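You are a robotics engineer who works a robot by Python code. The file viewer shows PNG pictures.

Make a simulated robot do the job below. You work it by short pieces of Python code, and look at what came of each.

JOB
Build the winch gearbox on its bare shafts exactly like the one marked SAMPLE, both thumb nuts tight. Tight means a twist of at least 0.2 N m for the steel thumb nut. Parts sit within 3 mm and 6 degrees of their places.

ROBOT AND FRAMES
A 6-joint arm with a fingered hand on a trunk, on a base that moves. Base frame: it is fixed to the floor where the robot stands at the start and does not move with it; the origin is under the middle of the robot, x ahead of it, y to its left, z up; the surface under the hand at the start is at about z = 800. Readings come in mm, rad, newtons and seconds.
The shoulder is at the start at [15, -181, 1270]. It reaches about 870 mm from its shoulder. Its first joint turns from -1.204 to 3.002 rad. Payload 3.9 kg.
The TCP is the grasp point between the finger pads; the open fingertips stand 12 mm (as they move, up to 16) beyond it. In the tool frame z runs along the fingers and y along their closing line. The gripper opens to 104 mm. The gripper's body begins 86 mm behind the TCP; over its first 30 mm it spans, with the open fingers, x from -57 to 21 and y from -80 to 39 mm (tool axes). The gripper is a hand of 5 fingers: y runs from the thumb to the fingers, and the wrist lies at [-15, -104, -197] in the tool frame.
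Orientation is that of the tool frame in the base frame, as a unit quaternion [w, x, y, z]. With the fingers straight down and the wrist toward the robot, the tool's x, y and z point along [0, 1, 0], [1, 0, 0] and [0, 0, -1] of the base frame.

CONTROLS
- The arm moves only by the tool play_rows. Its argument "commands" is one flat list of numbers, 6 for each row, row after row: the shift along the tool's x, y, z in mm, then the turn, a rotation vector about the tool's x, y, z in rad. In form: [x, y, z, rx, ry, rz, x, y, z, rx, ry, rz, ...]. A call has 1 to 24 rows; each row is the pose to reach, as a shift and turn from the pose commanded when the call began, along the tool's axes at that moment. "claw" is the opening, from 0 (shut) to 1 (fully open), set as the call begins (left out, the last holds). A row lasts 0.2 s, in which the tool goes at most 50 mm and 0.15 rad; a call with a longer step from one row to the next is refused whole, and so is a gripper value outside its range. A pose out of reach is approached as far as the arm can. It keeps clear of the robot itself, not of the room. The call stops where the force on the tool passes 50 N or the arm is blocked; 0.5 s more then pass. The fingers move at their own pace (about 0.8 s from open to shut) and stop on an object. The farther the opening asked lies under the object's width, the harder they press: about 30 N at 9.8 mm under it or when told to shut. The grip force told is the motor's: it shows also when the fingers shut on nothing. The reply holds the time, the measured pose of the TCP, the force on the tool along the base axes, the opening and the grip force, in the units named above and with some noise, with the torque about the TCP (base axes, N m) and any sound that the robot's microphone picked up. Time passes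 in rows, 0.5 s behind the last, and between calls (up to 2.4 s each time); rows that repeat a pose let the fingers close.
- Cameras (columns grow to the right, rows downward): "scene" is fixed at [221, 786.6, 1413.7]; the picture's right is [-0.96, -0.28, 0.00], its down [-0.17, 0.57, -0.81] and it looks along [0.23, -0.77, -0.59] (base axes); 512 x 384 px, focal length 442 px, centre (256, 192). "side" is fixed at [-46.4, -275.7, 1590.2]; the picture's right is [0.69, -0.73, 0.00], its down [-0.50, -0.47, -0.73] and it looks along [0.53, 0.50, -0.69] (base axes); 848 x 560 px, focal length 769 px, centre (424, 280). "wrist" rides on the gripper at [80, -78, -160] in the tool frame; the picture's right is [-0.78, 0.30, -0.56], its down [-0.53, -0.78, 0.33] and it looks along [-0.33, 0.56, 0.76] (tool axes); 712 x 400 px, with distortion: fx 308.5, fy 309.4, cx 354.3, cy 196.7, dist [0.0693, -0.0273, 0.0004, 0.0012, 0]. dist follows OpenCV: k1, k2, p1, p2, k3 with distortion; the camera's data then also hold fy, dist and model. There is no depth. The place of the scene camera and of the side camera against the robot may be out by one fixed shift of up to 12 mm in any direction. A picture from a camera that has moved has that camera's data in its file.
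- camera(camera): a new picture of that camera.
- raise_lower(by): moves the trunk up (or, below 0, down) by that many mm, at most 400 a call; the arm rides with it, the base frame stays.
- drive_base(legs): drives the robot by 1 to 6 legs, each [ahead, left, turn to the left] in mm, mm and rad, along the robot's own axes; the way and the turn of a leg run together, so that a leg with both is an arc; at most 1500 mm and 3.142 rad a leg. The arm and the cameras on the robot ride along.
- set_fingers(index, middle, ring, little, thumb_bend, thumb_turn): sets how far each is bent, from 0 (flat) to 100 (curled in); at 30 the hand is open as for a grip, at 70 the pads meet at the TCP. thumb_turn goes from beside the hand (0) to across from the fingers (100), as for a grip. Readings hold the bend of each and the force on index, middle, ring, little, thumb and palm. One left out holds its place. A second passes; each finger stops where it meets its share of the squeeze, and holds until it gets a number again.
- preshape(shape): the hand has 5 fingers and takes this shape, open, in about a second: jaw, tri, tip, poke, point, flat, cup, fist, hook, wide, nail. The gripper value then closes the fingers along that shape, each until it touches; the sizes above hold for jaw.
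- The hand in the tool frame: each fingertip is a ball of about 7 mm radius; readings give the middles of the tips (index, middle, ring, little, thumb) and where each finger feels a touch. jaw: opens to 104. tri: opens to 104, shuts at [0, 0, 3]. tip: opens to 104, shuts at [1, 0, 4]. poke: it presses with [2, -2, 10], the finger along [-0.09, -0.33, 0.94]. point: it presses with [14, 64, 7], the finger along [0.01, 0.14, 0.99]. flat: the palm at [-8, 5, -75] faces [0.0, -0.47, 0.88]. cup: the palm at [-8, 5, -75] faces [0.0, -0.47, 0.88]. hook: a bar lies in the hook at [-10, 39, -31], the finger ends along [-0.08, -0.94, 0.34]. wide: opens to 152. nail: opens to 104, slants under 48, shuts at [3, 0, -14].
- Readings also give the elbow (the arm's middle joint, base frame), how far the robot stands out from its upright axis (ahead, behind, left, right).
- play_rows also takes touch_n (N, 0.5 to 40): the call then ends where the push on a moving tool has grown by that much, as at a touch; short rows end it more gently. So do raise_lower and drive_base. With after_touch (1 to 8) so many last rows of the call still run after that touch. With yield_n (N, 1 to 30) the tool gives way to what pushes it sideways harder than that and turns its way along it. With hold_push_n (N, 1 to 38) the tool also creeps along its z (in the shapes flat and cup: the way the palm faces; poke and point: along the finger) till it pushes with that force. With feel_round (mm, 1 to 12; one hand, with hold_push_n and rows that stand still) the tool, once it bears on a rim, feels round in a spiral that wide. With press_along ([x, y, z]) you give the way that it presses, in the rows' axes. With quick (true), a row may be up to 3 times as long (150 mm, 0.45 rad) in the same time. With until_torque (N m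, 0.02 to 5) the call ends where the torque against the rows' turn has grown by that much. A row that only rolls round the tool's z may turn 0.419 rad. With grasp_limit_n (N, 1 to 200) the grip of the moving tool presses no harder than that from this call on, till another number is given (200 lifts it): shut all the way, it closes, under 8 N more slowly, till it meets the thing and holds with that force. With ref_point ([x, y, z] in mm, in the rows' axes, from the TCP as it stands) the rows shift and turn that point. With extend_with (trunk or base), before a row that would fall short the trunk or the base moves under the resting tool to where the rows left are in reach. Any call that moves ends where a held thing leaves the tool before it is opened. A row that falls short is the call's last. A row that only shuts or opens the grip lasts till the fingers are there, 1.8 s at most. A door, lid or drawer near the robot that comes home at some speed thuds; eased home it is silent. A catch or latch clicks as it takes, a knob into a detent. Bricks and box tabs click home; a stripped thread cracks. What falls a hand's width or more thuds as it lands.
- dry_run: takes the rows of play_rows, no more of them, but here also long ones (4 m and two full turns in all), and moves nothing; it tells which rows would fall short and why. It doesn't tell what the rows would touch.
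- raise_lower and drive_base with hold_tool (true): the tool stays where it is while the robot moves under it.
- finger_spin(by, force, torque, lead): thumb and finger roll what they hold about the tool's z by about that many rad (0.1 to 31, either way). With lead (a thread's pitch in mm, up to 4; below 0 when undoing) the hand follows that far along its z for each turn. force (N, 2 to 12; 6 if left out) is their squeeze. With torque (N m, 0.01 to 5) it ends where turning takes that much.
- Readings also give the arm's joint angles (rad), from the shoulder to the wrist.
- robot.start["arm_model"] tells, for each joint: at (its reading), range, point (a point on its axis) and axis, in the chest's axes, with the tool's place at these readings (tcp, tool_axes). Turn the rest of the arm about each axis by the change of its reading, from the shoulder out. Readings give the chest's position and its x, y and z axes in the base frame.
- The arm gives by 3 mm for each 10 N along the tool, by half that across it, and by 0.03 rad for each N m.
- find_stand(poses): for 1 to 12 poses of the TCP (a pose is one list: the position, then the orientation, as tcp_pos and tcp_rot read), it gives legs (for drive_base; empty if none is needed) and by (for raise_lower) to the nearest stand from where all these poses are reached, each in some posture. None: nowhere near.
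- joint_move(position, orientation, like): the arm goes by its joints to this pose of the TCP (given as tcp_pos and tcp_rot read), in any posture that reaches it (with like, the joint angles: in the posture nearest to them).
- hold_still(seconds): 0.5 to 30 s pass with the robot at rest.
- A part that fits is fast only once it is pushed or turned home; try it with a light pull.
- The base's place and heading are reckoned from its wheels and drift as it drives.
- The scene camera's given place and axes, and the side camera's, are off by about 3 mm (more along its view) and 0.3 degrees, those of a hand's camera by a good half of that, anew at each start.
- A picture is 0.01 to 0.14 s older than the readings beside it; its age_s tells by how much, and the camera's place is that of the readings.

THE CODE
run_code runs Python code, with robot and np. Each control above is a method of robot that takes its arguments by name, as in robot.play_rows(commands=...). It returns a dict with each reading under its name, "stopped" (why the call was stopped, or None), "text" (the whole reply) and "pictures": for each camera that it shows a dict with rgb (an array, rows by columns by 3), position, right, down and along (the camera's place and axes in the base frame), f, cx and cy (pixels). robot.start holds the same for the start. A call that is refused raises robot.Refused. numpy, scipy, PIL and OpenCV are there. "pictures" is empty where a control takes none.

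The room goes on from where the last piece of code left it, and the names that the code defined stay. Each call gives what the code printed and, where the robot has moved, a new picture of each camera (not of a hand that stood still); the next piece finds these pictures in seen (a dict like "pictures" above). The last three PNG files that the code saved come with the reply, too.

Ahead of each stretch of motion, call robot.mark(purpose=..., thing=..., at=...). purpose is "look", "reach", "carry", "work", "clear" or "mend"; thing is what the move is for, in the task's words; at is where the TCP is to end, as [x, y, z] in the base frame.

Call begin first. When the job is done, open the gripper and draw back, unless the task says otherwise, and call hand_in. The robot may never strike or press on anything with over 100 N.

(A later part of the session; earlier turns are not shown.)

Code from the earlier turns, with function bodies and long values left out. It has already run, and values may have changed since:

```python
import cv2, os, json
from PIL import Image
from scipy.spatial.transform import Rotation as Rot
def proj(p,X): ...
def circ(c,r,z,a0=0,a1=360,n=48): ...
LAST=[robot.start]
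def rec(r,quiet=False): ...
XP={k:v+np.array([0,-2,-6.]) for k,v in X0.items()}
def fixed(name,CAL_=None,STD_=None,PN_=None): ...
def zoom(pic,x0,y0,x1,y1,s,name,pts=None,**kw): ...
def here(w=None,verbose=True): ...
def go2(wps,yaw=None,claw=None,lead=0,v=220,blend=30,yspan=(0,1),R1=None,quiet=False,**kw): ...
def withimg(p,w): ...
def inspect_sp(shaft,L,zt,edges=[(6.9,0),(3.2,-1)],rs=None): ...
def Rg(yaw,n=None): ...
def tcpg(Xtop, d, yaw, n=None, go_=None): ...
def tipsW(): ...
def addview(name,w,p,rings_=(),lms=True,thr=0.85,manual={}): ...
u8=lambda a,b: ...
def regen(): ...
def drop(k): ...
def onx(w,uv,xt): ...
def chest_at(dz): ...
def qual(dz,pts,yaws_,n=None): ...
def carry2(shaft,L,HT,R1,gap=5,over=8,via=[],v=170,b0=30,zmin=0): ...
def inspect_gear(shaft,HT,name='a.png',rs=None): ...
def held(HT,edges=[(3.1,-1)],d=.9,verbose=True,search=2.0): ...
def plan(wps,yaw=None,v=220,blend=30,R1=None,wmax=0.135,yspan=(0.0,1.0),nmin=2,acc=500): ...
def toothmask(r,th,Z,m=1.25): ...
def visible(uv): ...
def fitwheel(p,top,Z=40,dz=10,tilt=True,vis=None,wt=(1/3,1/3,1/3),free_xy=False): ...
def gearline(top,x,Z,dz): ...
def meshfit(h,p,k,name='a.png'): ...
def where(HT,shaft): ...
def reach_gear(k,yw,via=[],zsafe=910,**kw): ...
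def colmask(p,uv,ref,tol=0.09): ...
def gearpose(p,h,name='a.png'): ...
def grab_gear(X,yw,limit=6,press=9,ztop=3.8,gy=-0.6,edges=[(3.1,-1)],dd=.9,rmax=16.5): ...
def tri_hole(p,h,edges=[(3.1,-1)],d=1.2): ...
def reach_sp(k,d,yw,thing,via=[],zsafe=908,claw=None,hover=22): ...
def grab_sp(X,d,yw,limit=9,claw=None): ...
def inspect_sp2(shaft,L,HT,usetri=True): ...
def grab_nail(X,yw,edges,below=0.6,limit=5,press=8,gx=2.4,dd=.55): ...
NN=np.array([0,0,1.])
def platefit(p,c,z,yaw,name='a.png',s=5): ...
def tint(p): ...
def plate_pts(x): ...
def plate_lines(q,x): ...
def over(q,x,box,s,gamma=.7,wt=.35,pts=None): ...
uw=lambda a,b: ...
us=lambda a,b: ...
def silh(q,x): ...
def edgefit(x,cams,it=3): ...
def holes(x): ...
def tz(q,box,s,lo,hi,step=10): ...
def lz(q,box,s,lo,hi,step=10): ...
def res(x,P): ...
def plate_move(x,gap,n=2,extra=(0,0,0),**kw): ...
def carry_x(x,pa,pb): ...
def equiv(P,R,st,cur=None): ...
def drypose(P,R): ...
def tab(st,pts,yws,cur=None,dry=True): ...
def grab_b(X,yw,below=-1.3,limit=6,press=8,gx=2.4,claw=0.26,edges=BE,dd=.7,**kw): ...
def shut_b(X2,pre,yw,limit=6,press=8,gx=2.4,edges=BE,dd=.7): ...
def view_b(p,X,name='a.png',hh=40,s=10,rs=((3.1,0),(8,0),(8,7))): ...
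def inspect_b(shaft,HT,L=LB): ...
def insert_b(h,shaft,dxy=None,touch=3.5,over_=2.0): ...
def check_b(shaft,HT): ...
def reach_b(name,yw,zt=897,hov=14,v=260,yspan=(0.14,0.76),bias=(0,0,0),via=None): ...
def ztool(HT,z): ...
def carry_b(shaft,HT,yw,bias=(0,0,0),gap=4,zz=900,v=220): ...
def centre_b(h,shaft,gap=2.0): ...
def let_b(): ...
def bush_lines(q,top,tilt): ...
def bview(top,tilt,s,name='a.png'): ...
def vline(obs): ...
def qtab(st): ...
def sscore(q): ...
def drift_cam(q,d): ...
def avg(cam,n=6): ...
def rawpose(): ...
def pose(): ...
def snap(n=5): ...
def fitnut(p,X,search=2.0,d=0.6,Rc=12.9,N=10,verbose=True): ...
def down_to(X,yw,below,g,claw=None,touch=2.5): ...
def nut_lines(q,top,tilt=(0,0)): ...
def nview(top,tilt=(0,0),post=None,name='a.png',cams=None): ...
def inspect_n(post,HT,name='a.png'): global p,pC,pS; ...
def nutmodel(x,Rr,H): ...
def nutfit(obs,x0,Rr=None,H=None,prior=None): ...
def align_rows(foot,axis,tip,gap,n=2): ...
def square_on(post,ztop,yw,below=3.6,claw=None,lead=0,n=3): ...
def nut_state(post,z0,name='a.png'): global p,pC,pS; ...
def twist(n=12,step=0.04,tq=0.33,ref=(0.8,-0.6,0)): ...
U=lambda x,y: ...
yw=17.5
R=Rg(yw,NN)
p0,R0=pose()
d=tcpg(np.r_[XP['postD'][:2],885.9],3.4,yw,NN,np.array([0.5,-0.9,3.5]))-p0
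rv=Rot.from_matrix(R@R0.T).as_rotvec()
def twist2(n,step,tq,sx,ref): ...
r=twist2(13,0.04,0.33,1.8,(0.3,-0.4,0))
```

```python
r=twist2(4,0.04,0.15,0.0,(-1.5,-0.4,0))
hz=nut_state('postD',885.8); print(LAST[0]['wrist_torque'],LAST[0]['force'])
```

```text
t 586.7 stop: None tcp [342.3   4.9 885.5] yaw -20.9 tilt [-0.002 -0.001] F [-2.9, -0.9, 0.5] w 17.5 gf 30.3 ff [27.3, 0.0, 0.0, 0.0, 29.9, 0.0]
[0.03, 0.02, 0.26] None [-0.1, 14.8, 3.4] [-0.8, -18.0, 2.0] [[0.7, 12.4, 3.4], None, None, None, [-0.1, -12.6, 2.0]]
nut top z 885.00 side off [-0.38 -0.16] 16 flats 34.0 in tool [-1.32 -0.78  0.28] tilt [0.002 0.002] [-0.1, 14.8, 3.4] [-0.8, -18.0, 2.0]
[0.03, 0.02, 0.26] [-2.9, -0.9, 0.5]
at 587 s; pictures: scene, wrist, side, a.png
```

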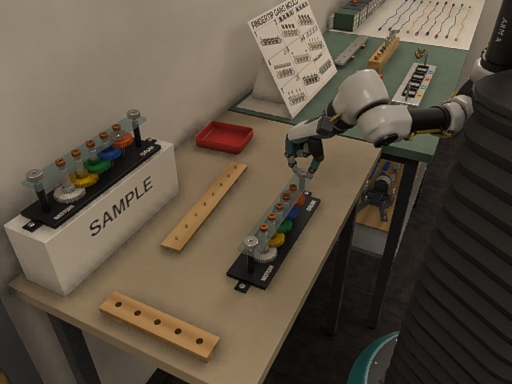

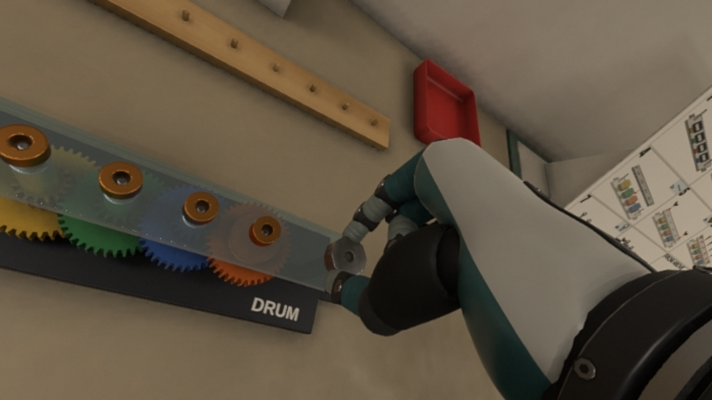

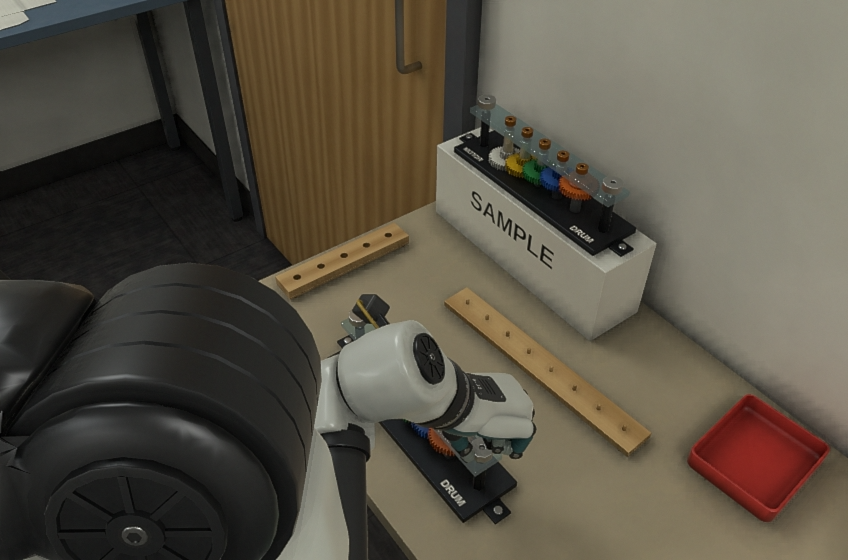

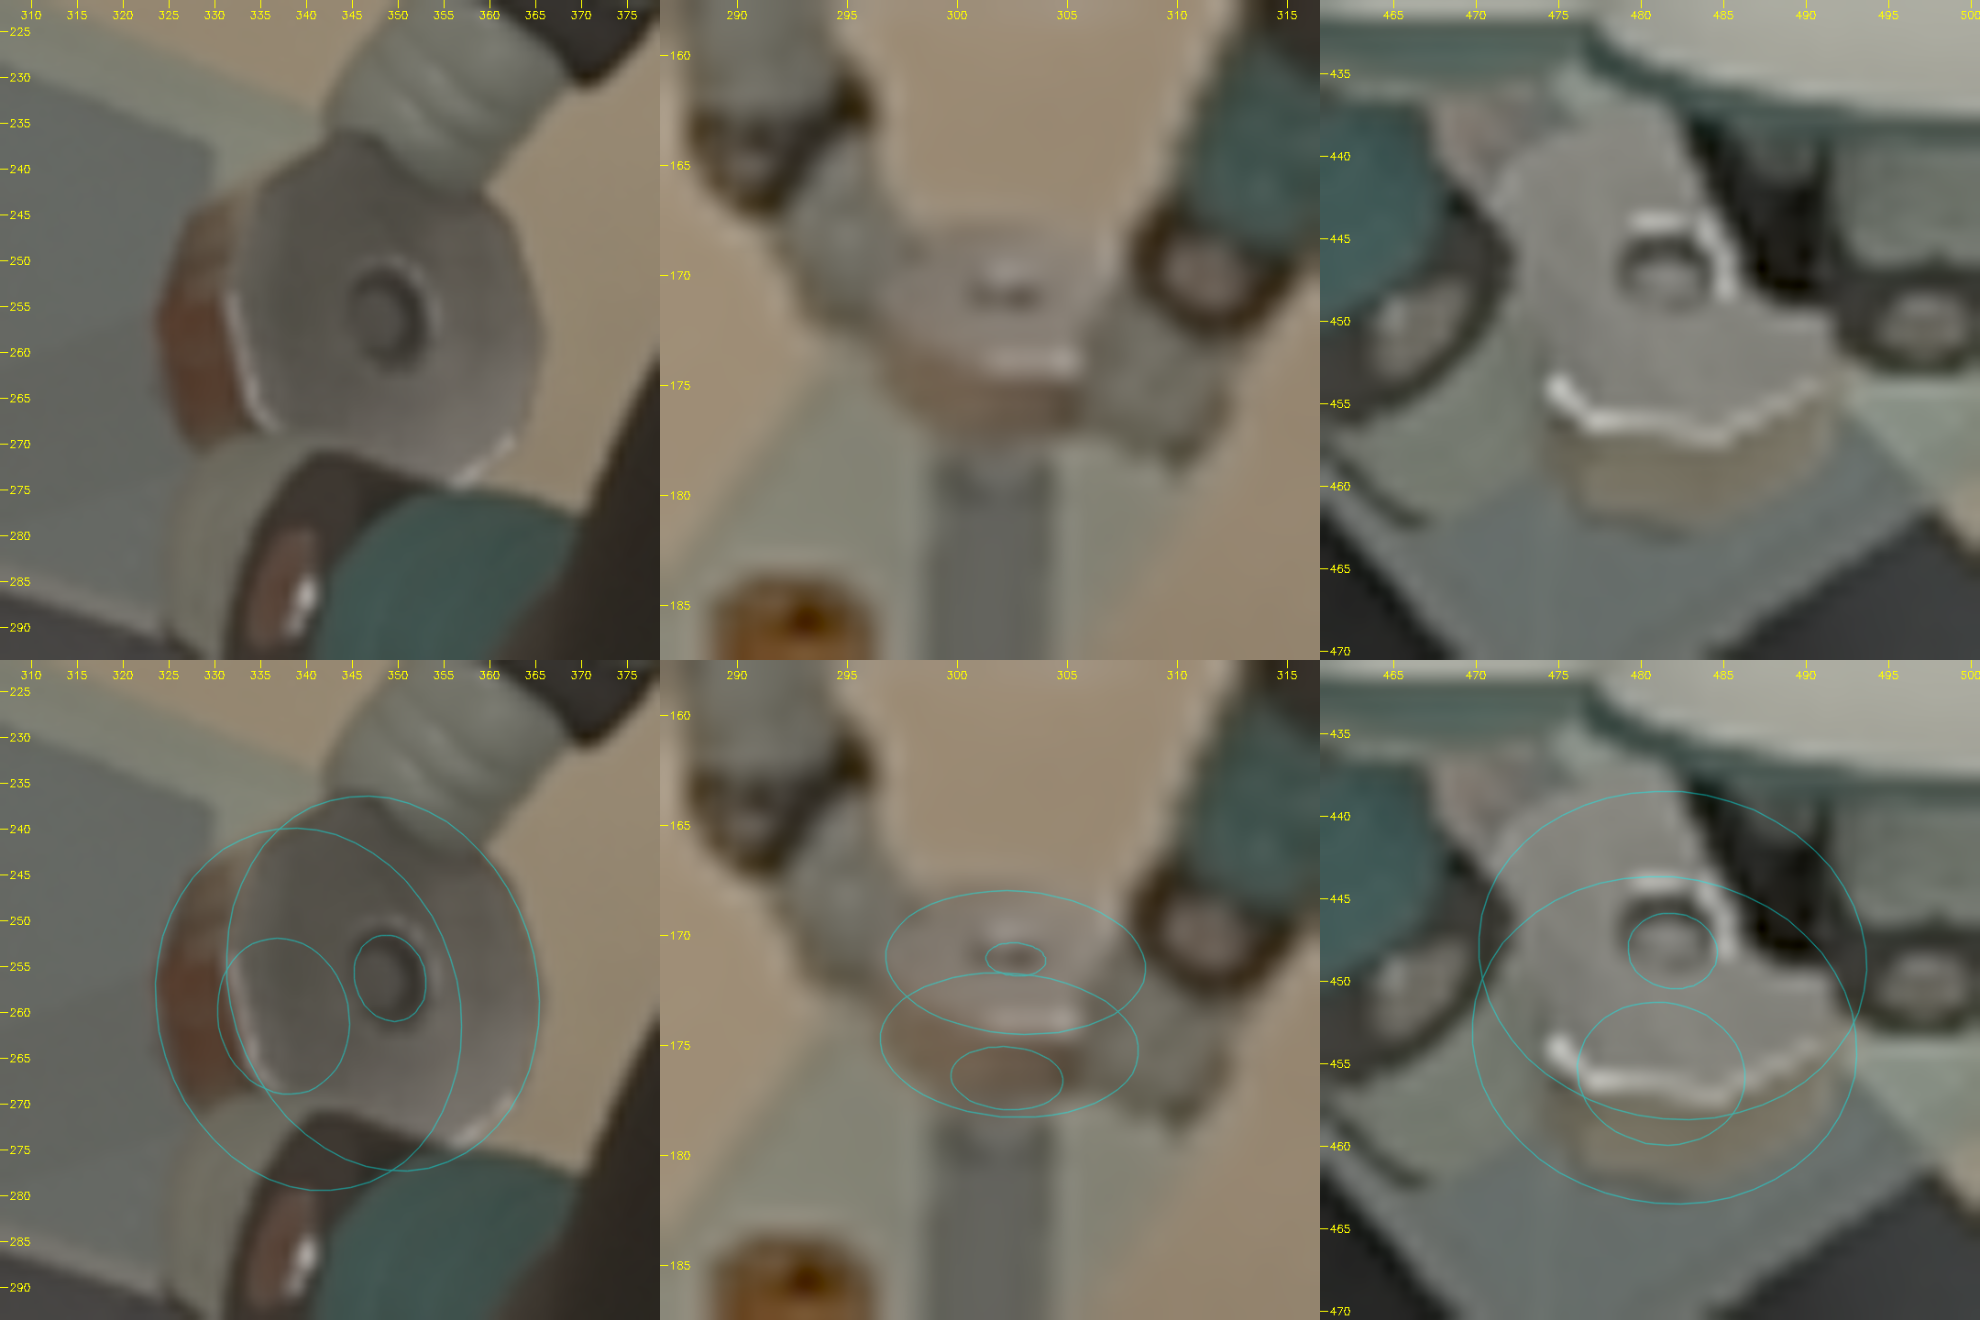

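```python
print(robot.dry_run(commands=[float(a) for i in range(4) for a in (0,0,0,0,0,0.035*(i+1))])['text'][:60])
r=twist2(4,0.035,0.15,0.0,(-1.2,-0.6,0))
hz=nut_state('postD',885.8)
r=rec(robot.hold_still(seconds=0.5)); print(r['wrist_torque'])
```

```text
every row is in reach
fingertips at the last pose, as now be
t 587.8 stop: None tcp [342.4   5.1 885.5] yaw -28.8 tilt [0. 0.] F [-2.3, 0.2, -0.3] w 17.5 gf 29.5 ff [28.4, 0.0, 0.0, 0.0, 30.7, 0.0]
[-0.01, -0.02, 0.32] None [-0.1, 14.8, 3.4] [-2.1, -17.5, 2.5] [[-0.5, 11.8, 2.8], None, None, None, [-1.0, -13.1, 2.5]]
nut top z 885.29 side off [-0.36 -0.1 ] 16 flats 33.0 in tool [-1.73 -0.62  0.27] tilt [0.003 0.004] [-0.1, 14.8, 3.4] [-2.1, -17.5, 2.5]
t 588.3 stop: None tcp [342.1   5.  885.5] yaw -28.8 tilt [ 0.001 -0.002] F [-1.7, -0.2, 0.6] w 18.2 gf 30.0 ff [28.1, 0.1, 0.0, 0.0, 30.3, 0.0]
[0.0, 0.02, 0.28]
at 588 s; pictures: scene, wrist, side, a.png
```

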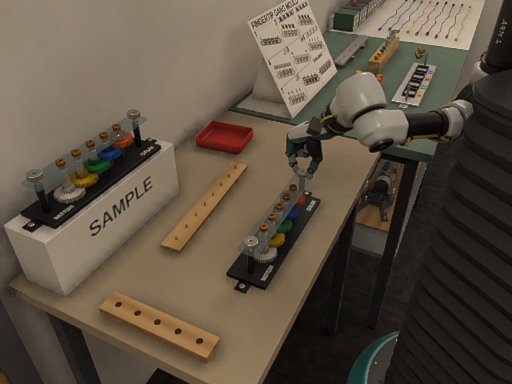

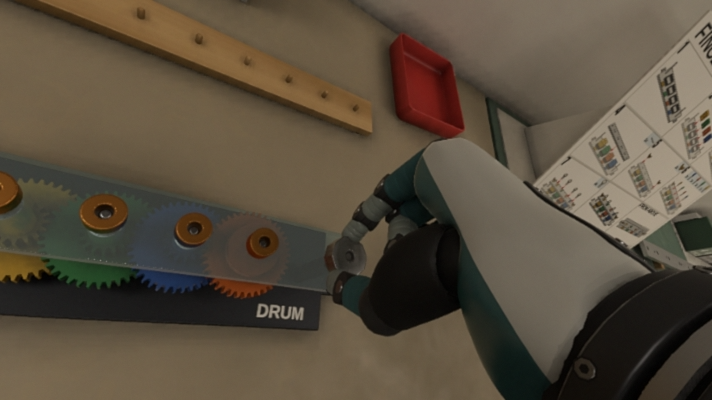

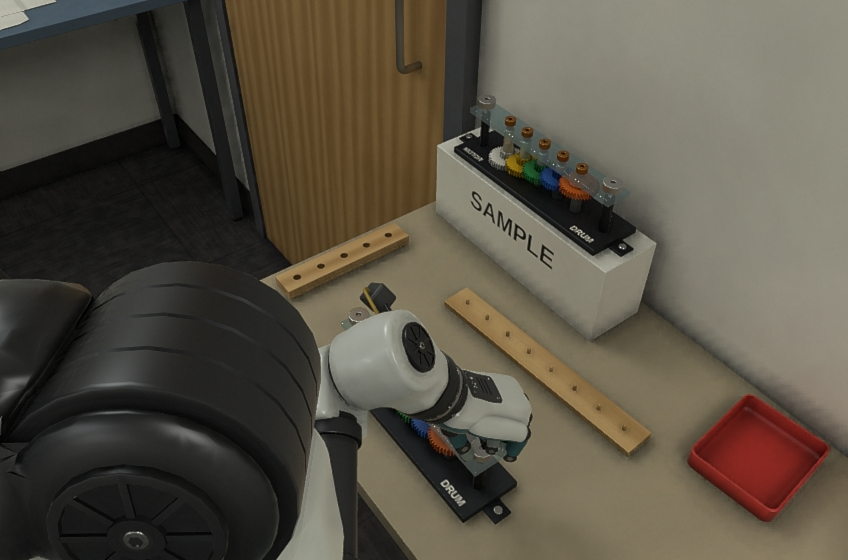

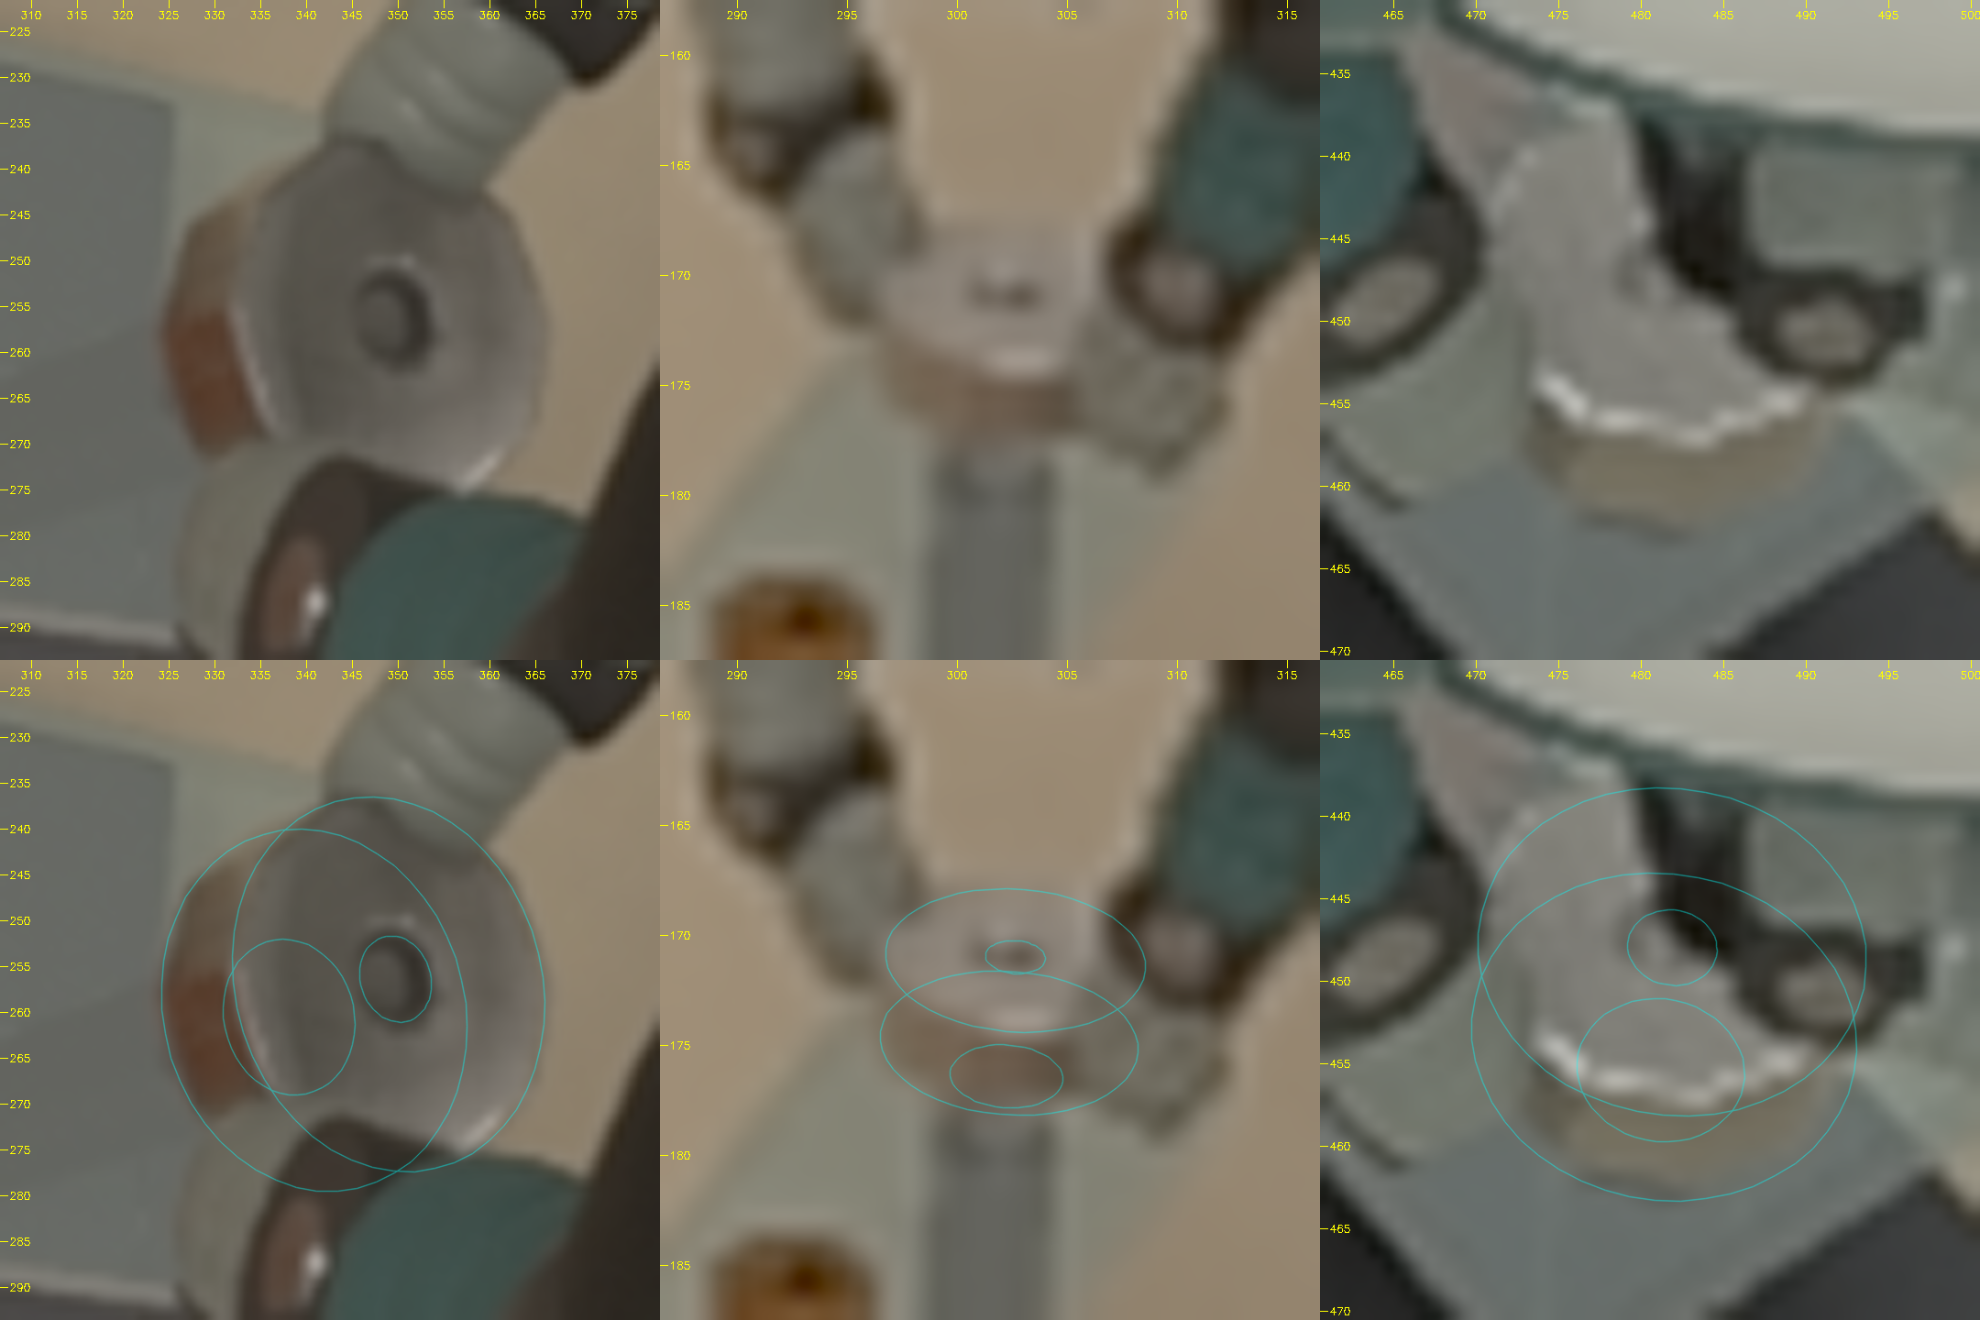

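```python
a,_=pose(); tgt=np.array([395.,20,1020]); R1=Rg(-5,NN)
robot.mark(purpose='clear',thing='thumb nut',at=[float(x) for x in tgt])
r=go2([a+[0,0,45],tgt],R1=R1,claw=1.0,lead=2,v=180,blend=25,yspan=(0.25,1))
w=snap(12); p=here(w)
Image.fromarray(np.clip(255*(np.clip(p['rgb'],0,255)/255)**.75,0,255).astype(np.uint8)).resize((1780,1000),Image.LANCZOS).save('a.png')
pC=withimg(fixed('C'),avg('scene',16)); pS=withimg(fixed('S'),avg('side',12))
zoom(pC,0,90,340,310,5,'b.png',gamma=.75)
zoom(pS,300,70,680,540,3,'c.png',gamma=.75)
```

```text
t 595.4 stop: None tcp [ 394.6   15.6 1020.6] yaw -6.0 tilt [-0.006 -0.005] F [-0.2, 0.1, -0.7] w 97.1 gf 0.1 ff [0.1, 0.0, 0.0, 0.0, 0.0, 0.0]
locate 3 rms 0.19 [] [ 0.3  0.7  0.2 -1.5 -0.9  3.2]
at 599 s; pictures: scene, wrist, side, a.png, b.png, c.png
```

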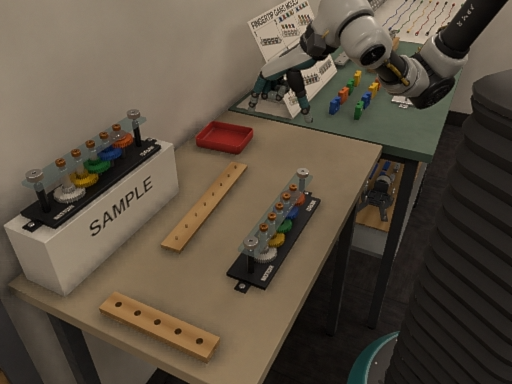

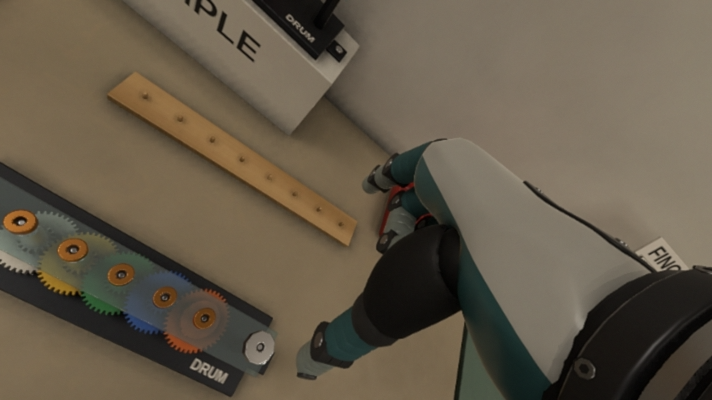

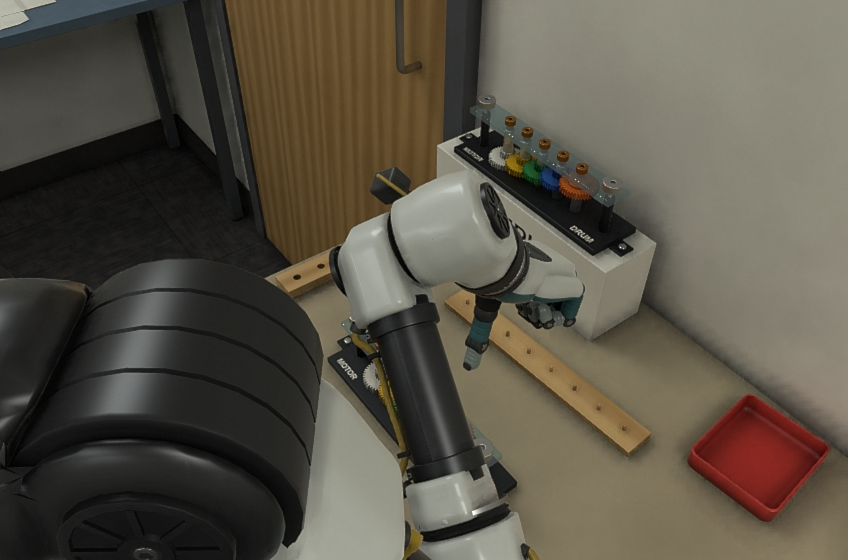

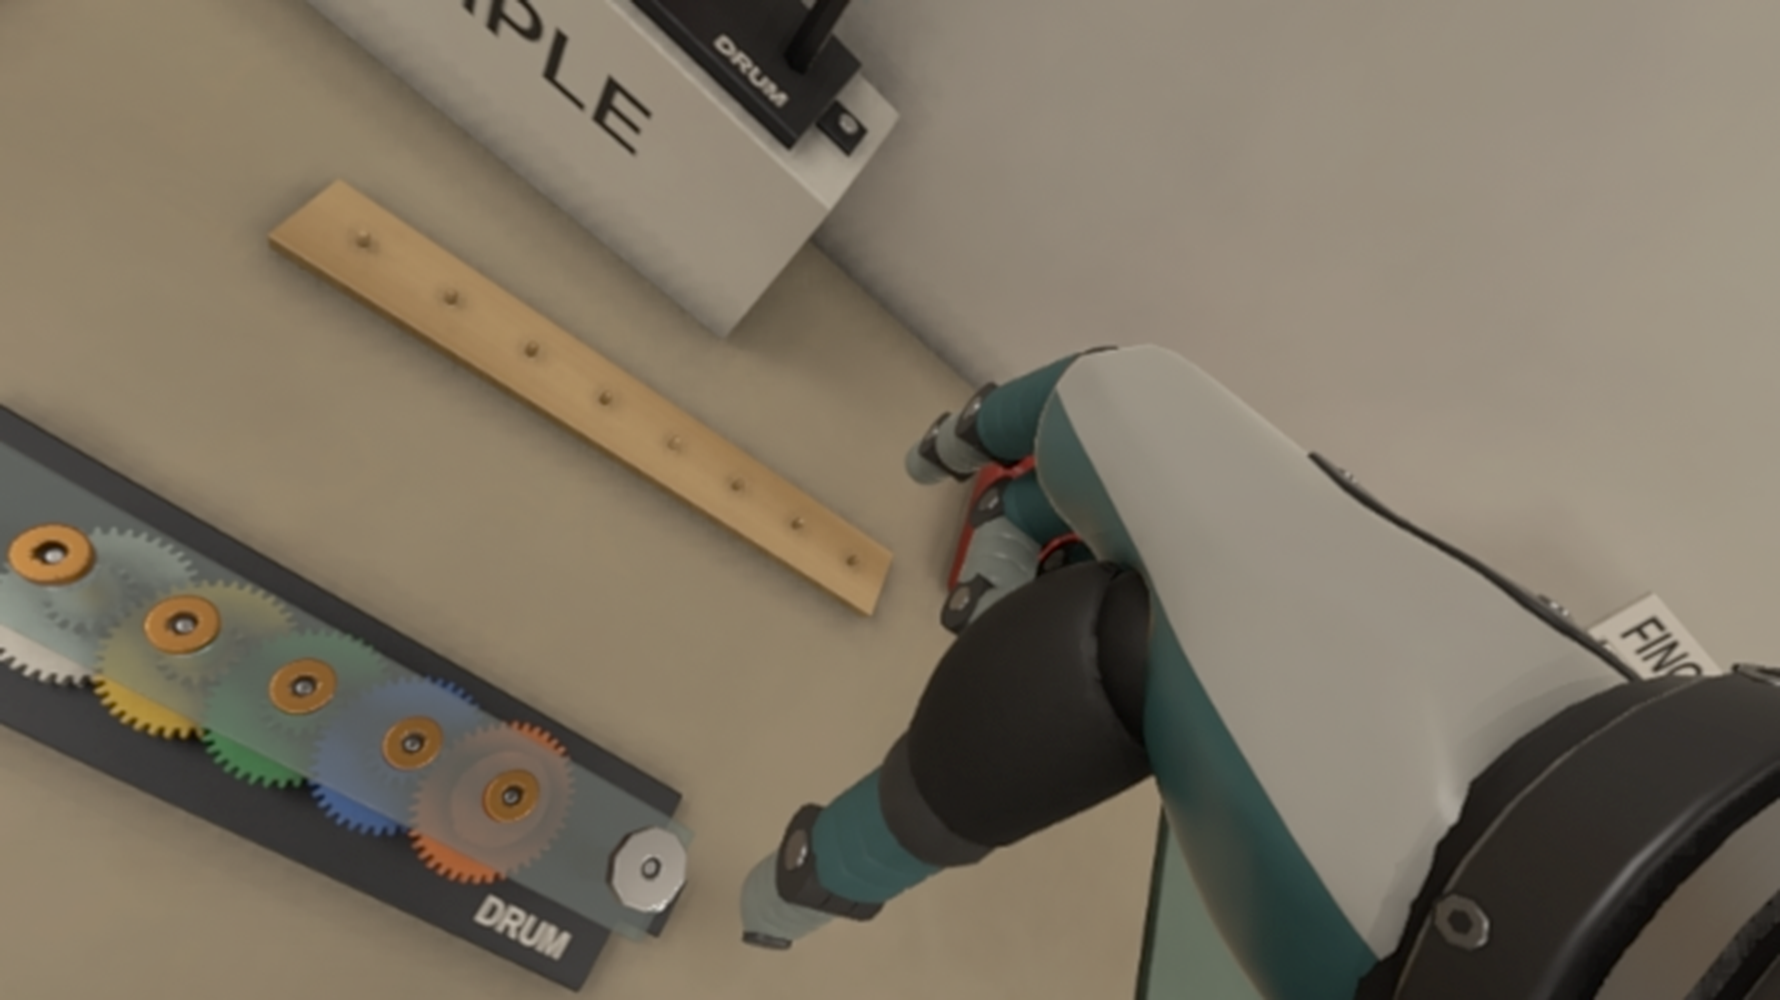

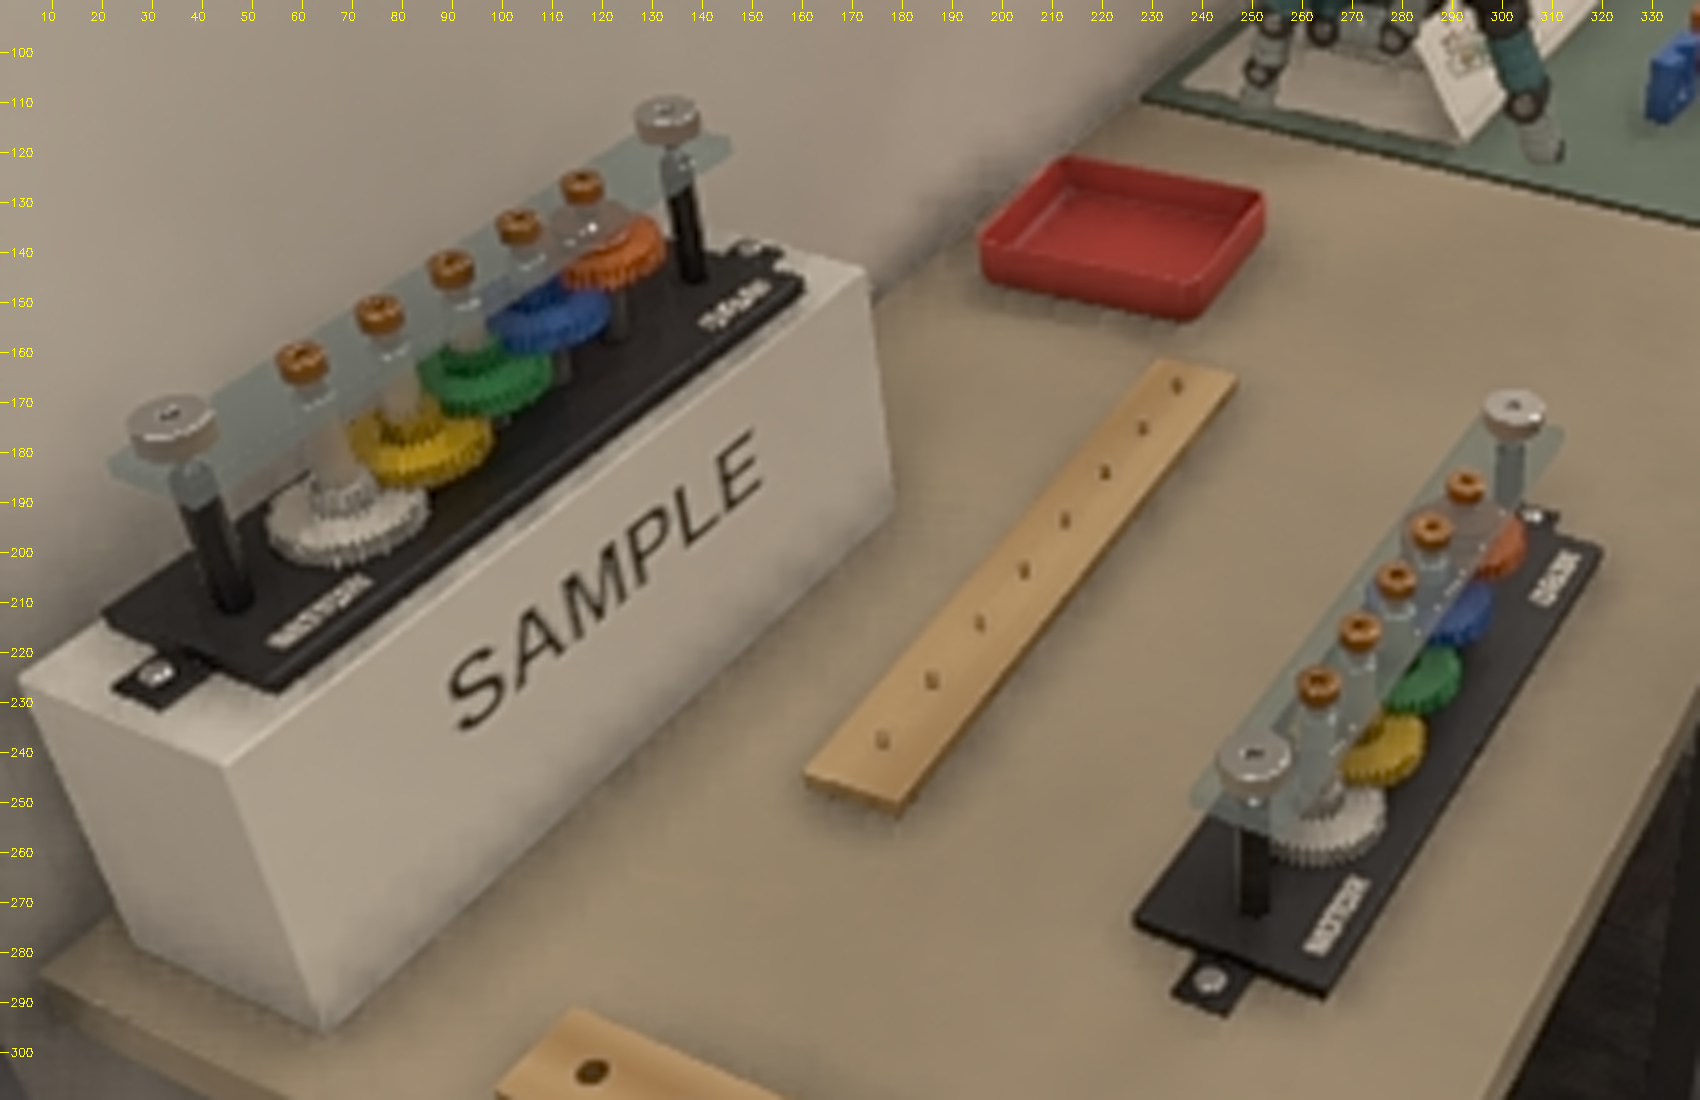

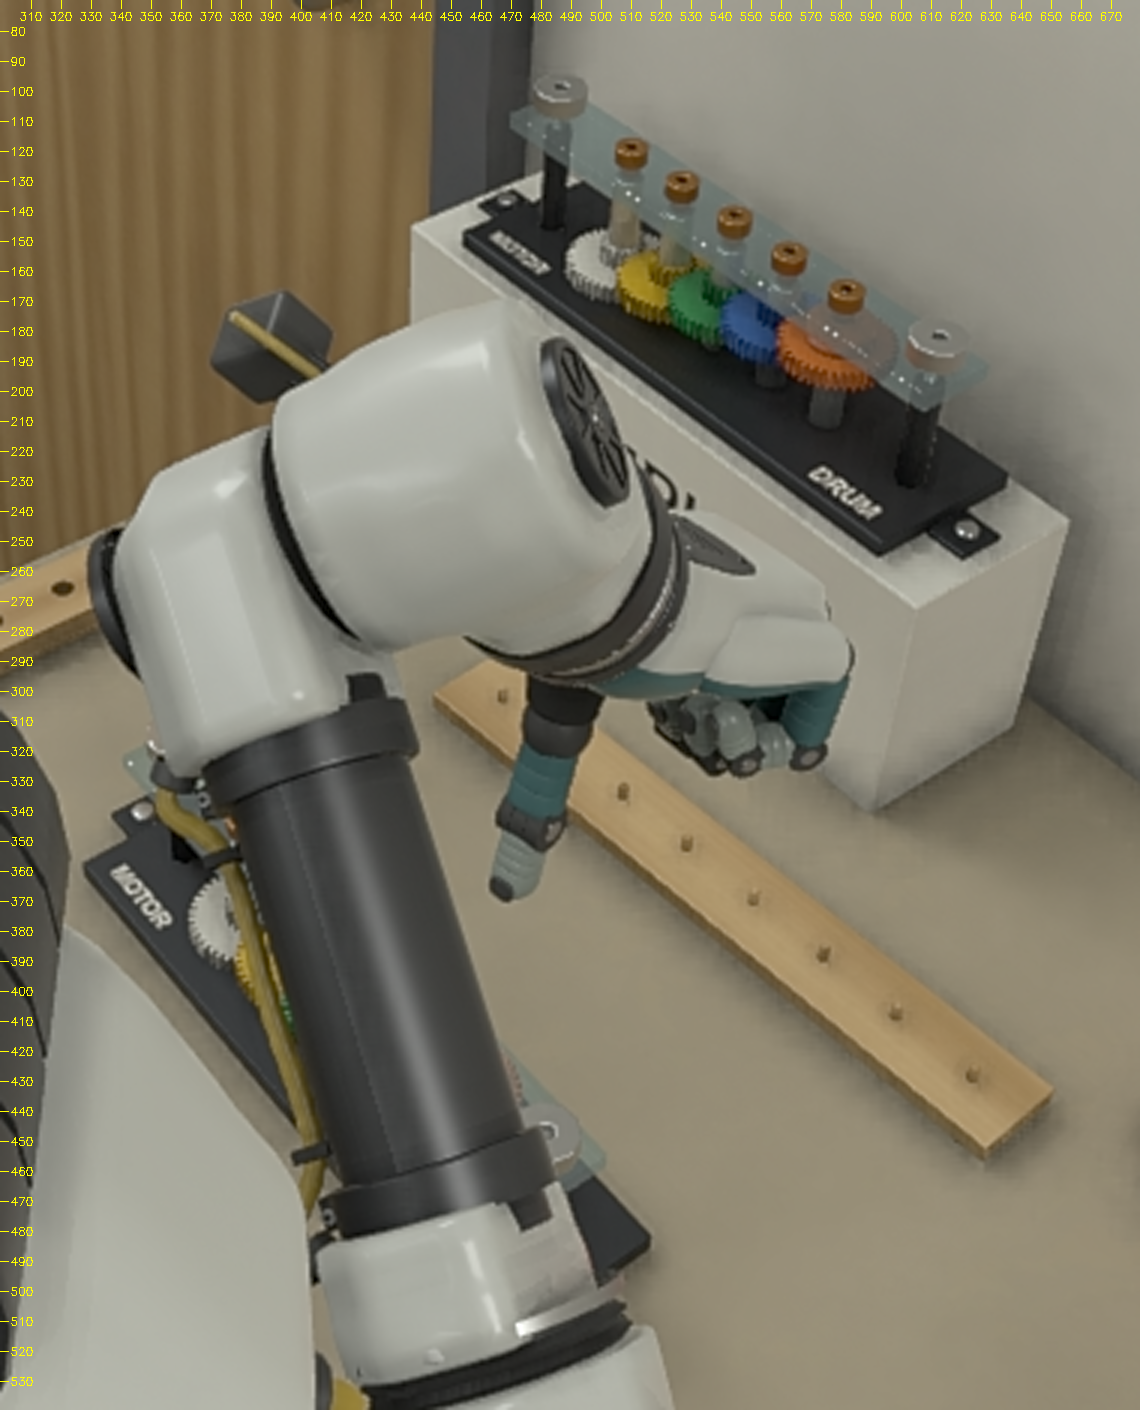

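```python
dzs=XP['s_screwM'][2]-XP['screwM'][2]; print(dzs,XP['s_nutM'][2]-dzs,XP['s_B1'][2]-dzs)
L1=[];L2=[]
for a_,b_,r_ in [('postM','s_nutM',12.9),('postD','s_nutD',12.9)]+[('sh%d'%i,'s_B%d'%i,8) for i in range(1,6)]:
    L1.append(proj(pC,circ(XP[a_],r_,XP[b_][2]-dzs))); L2.append(proj(pC,circ(XP[b_],r_,XP[b_][2])))
f_=lambda box,k,L: cv2.addWeighted(zoom(pC,*box,k,None,gamma=.7,lines=L),.5,zoom(pC,*box,k,None,gamma=.7),.5,0)
Image.fromarray(np.hstack([f_((15,100,165,240),7,L2),f_((220,158,330,298),7,L1)])).save('a.png')
```

```text
130.79498605513493 886.4844200383243 879.8145232955262
at 599 s; pictures: a.png
```

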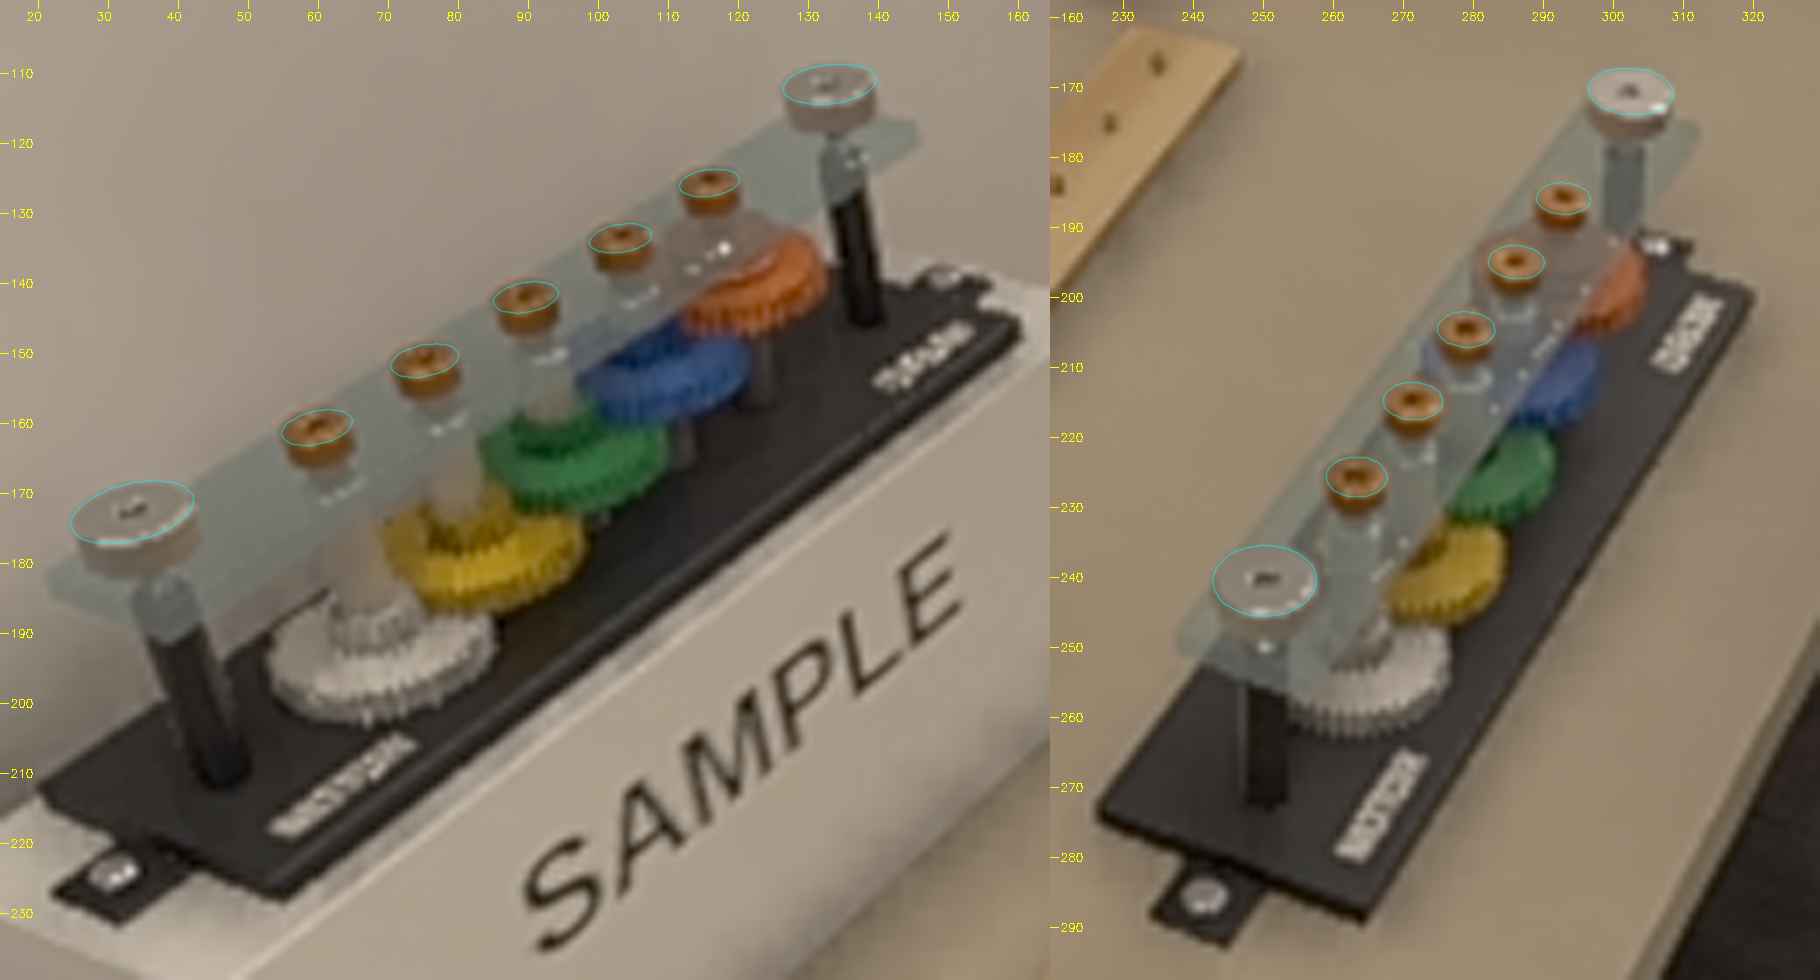

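Request:
hand_in()

```text
Handed in.
```

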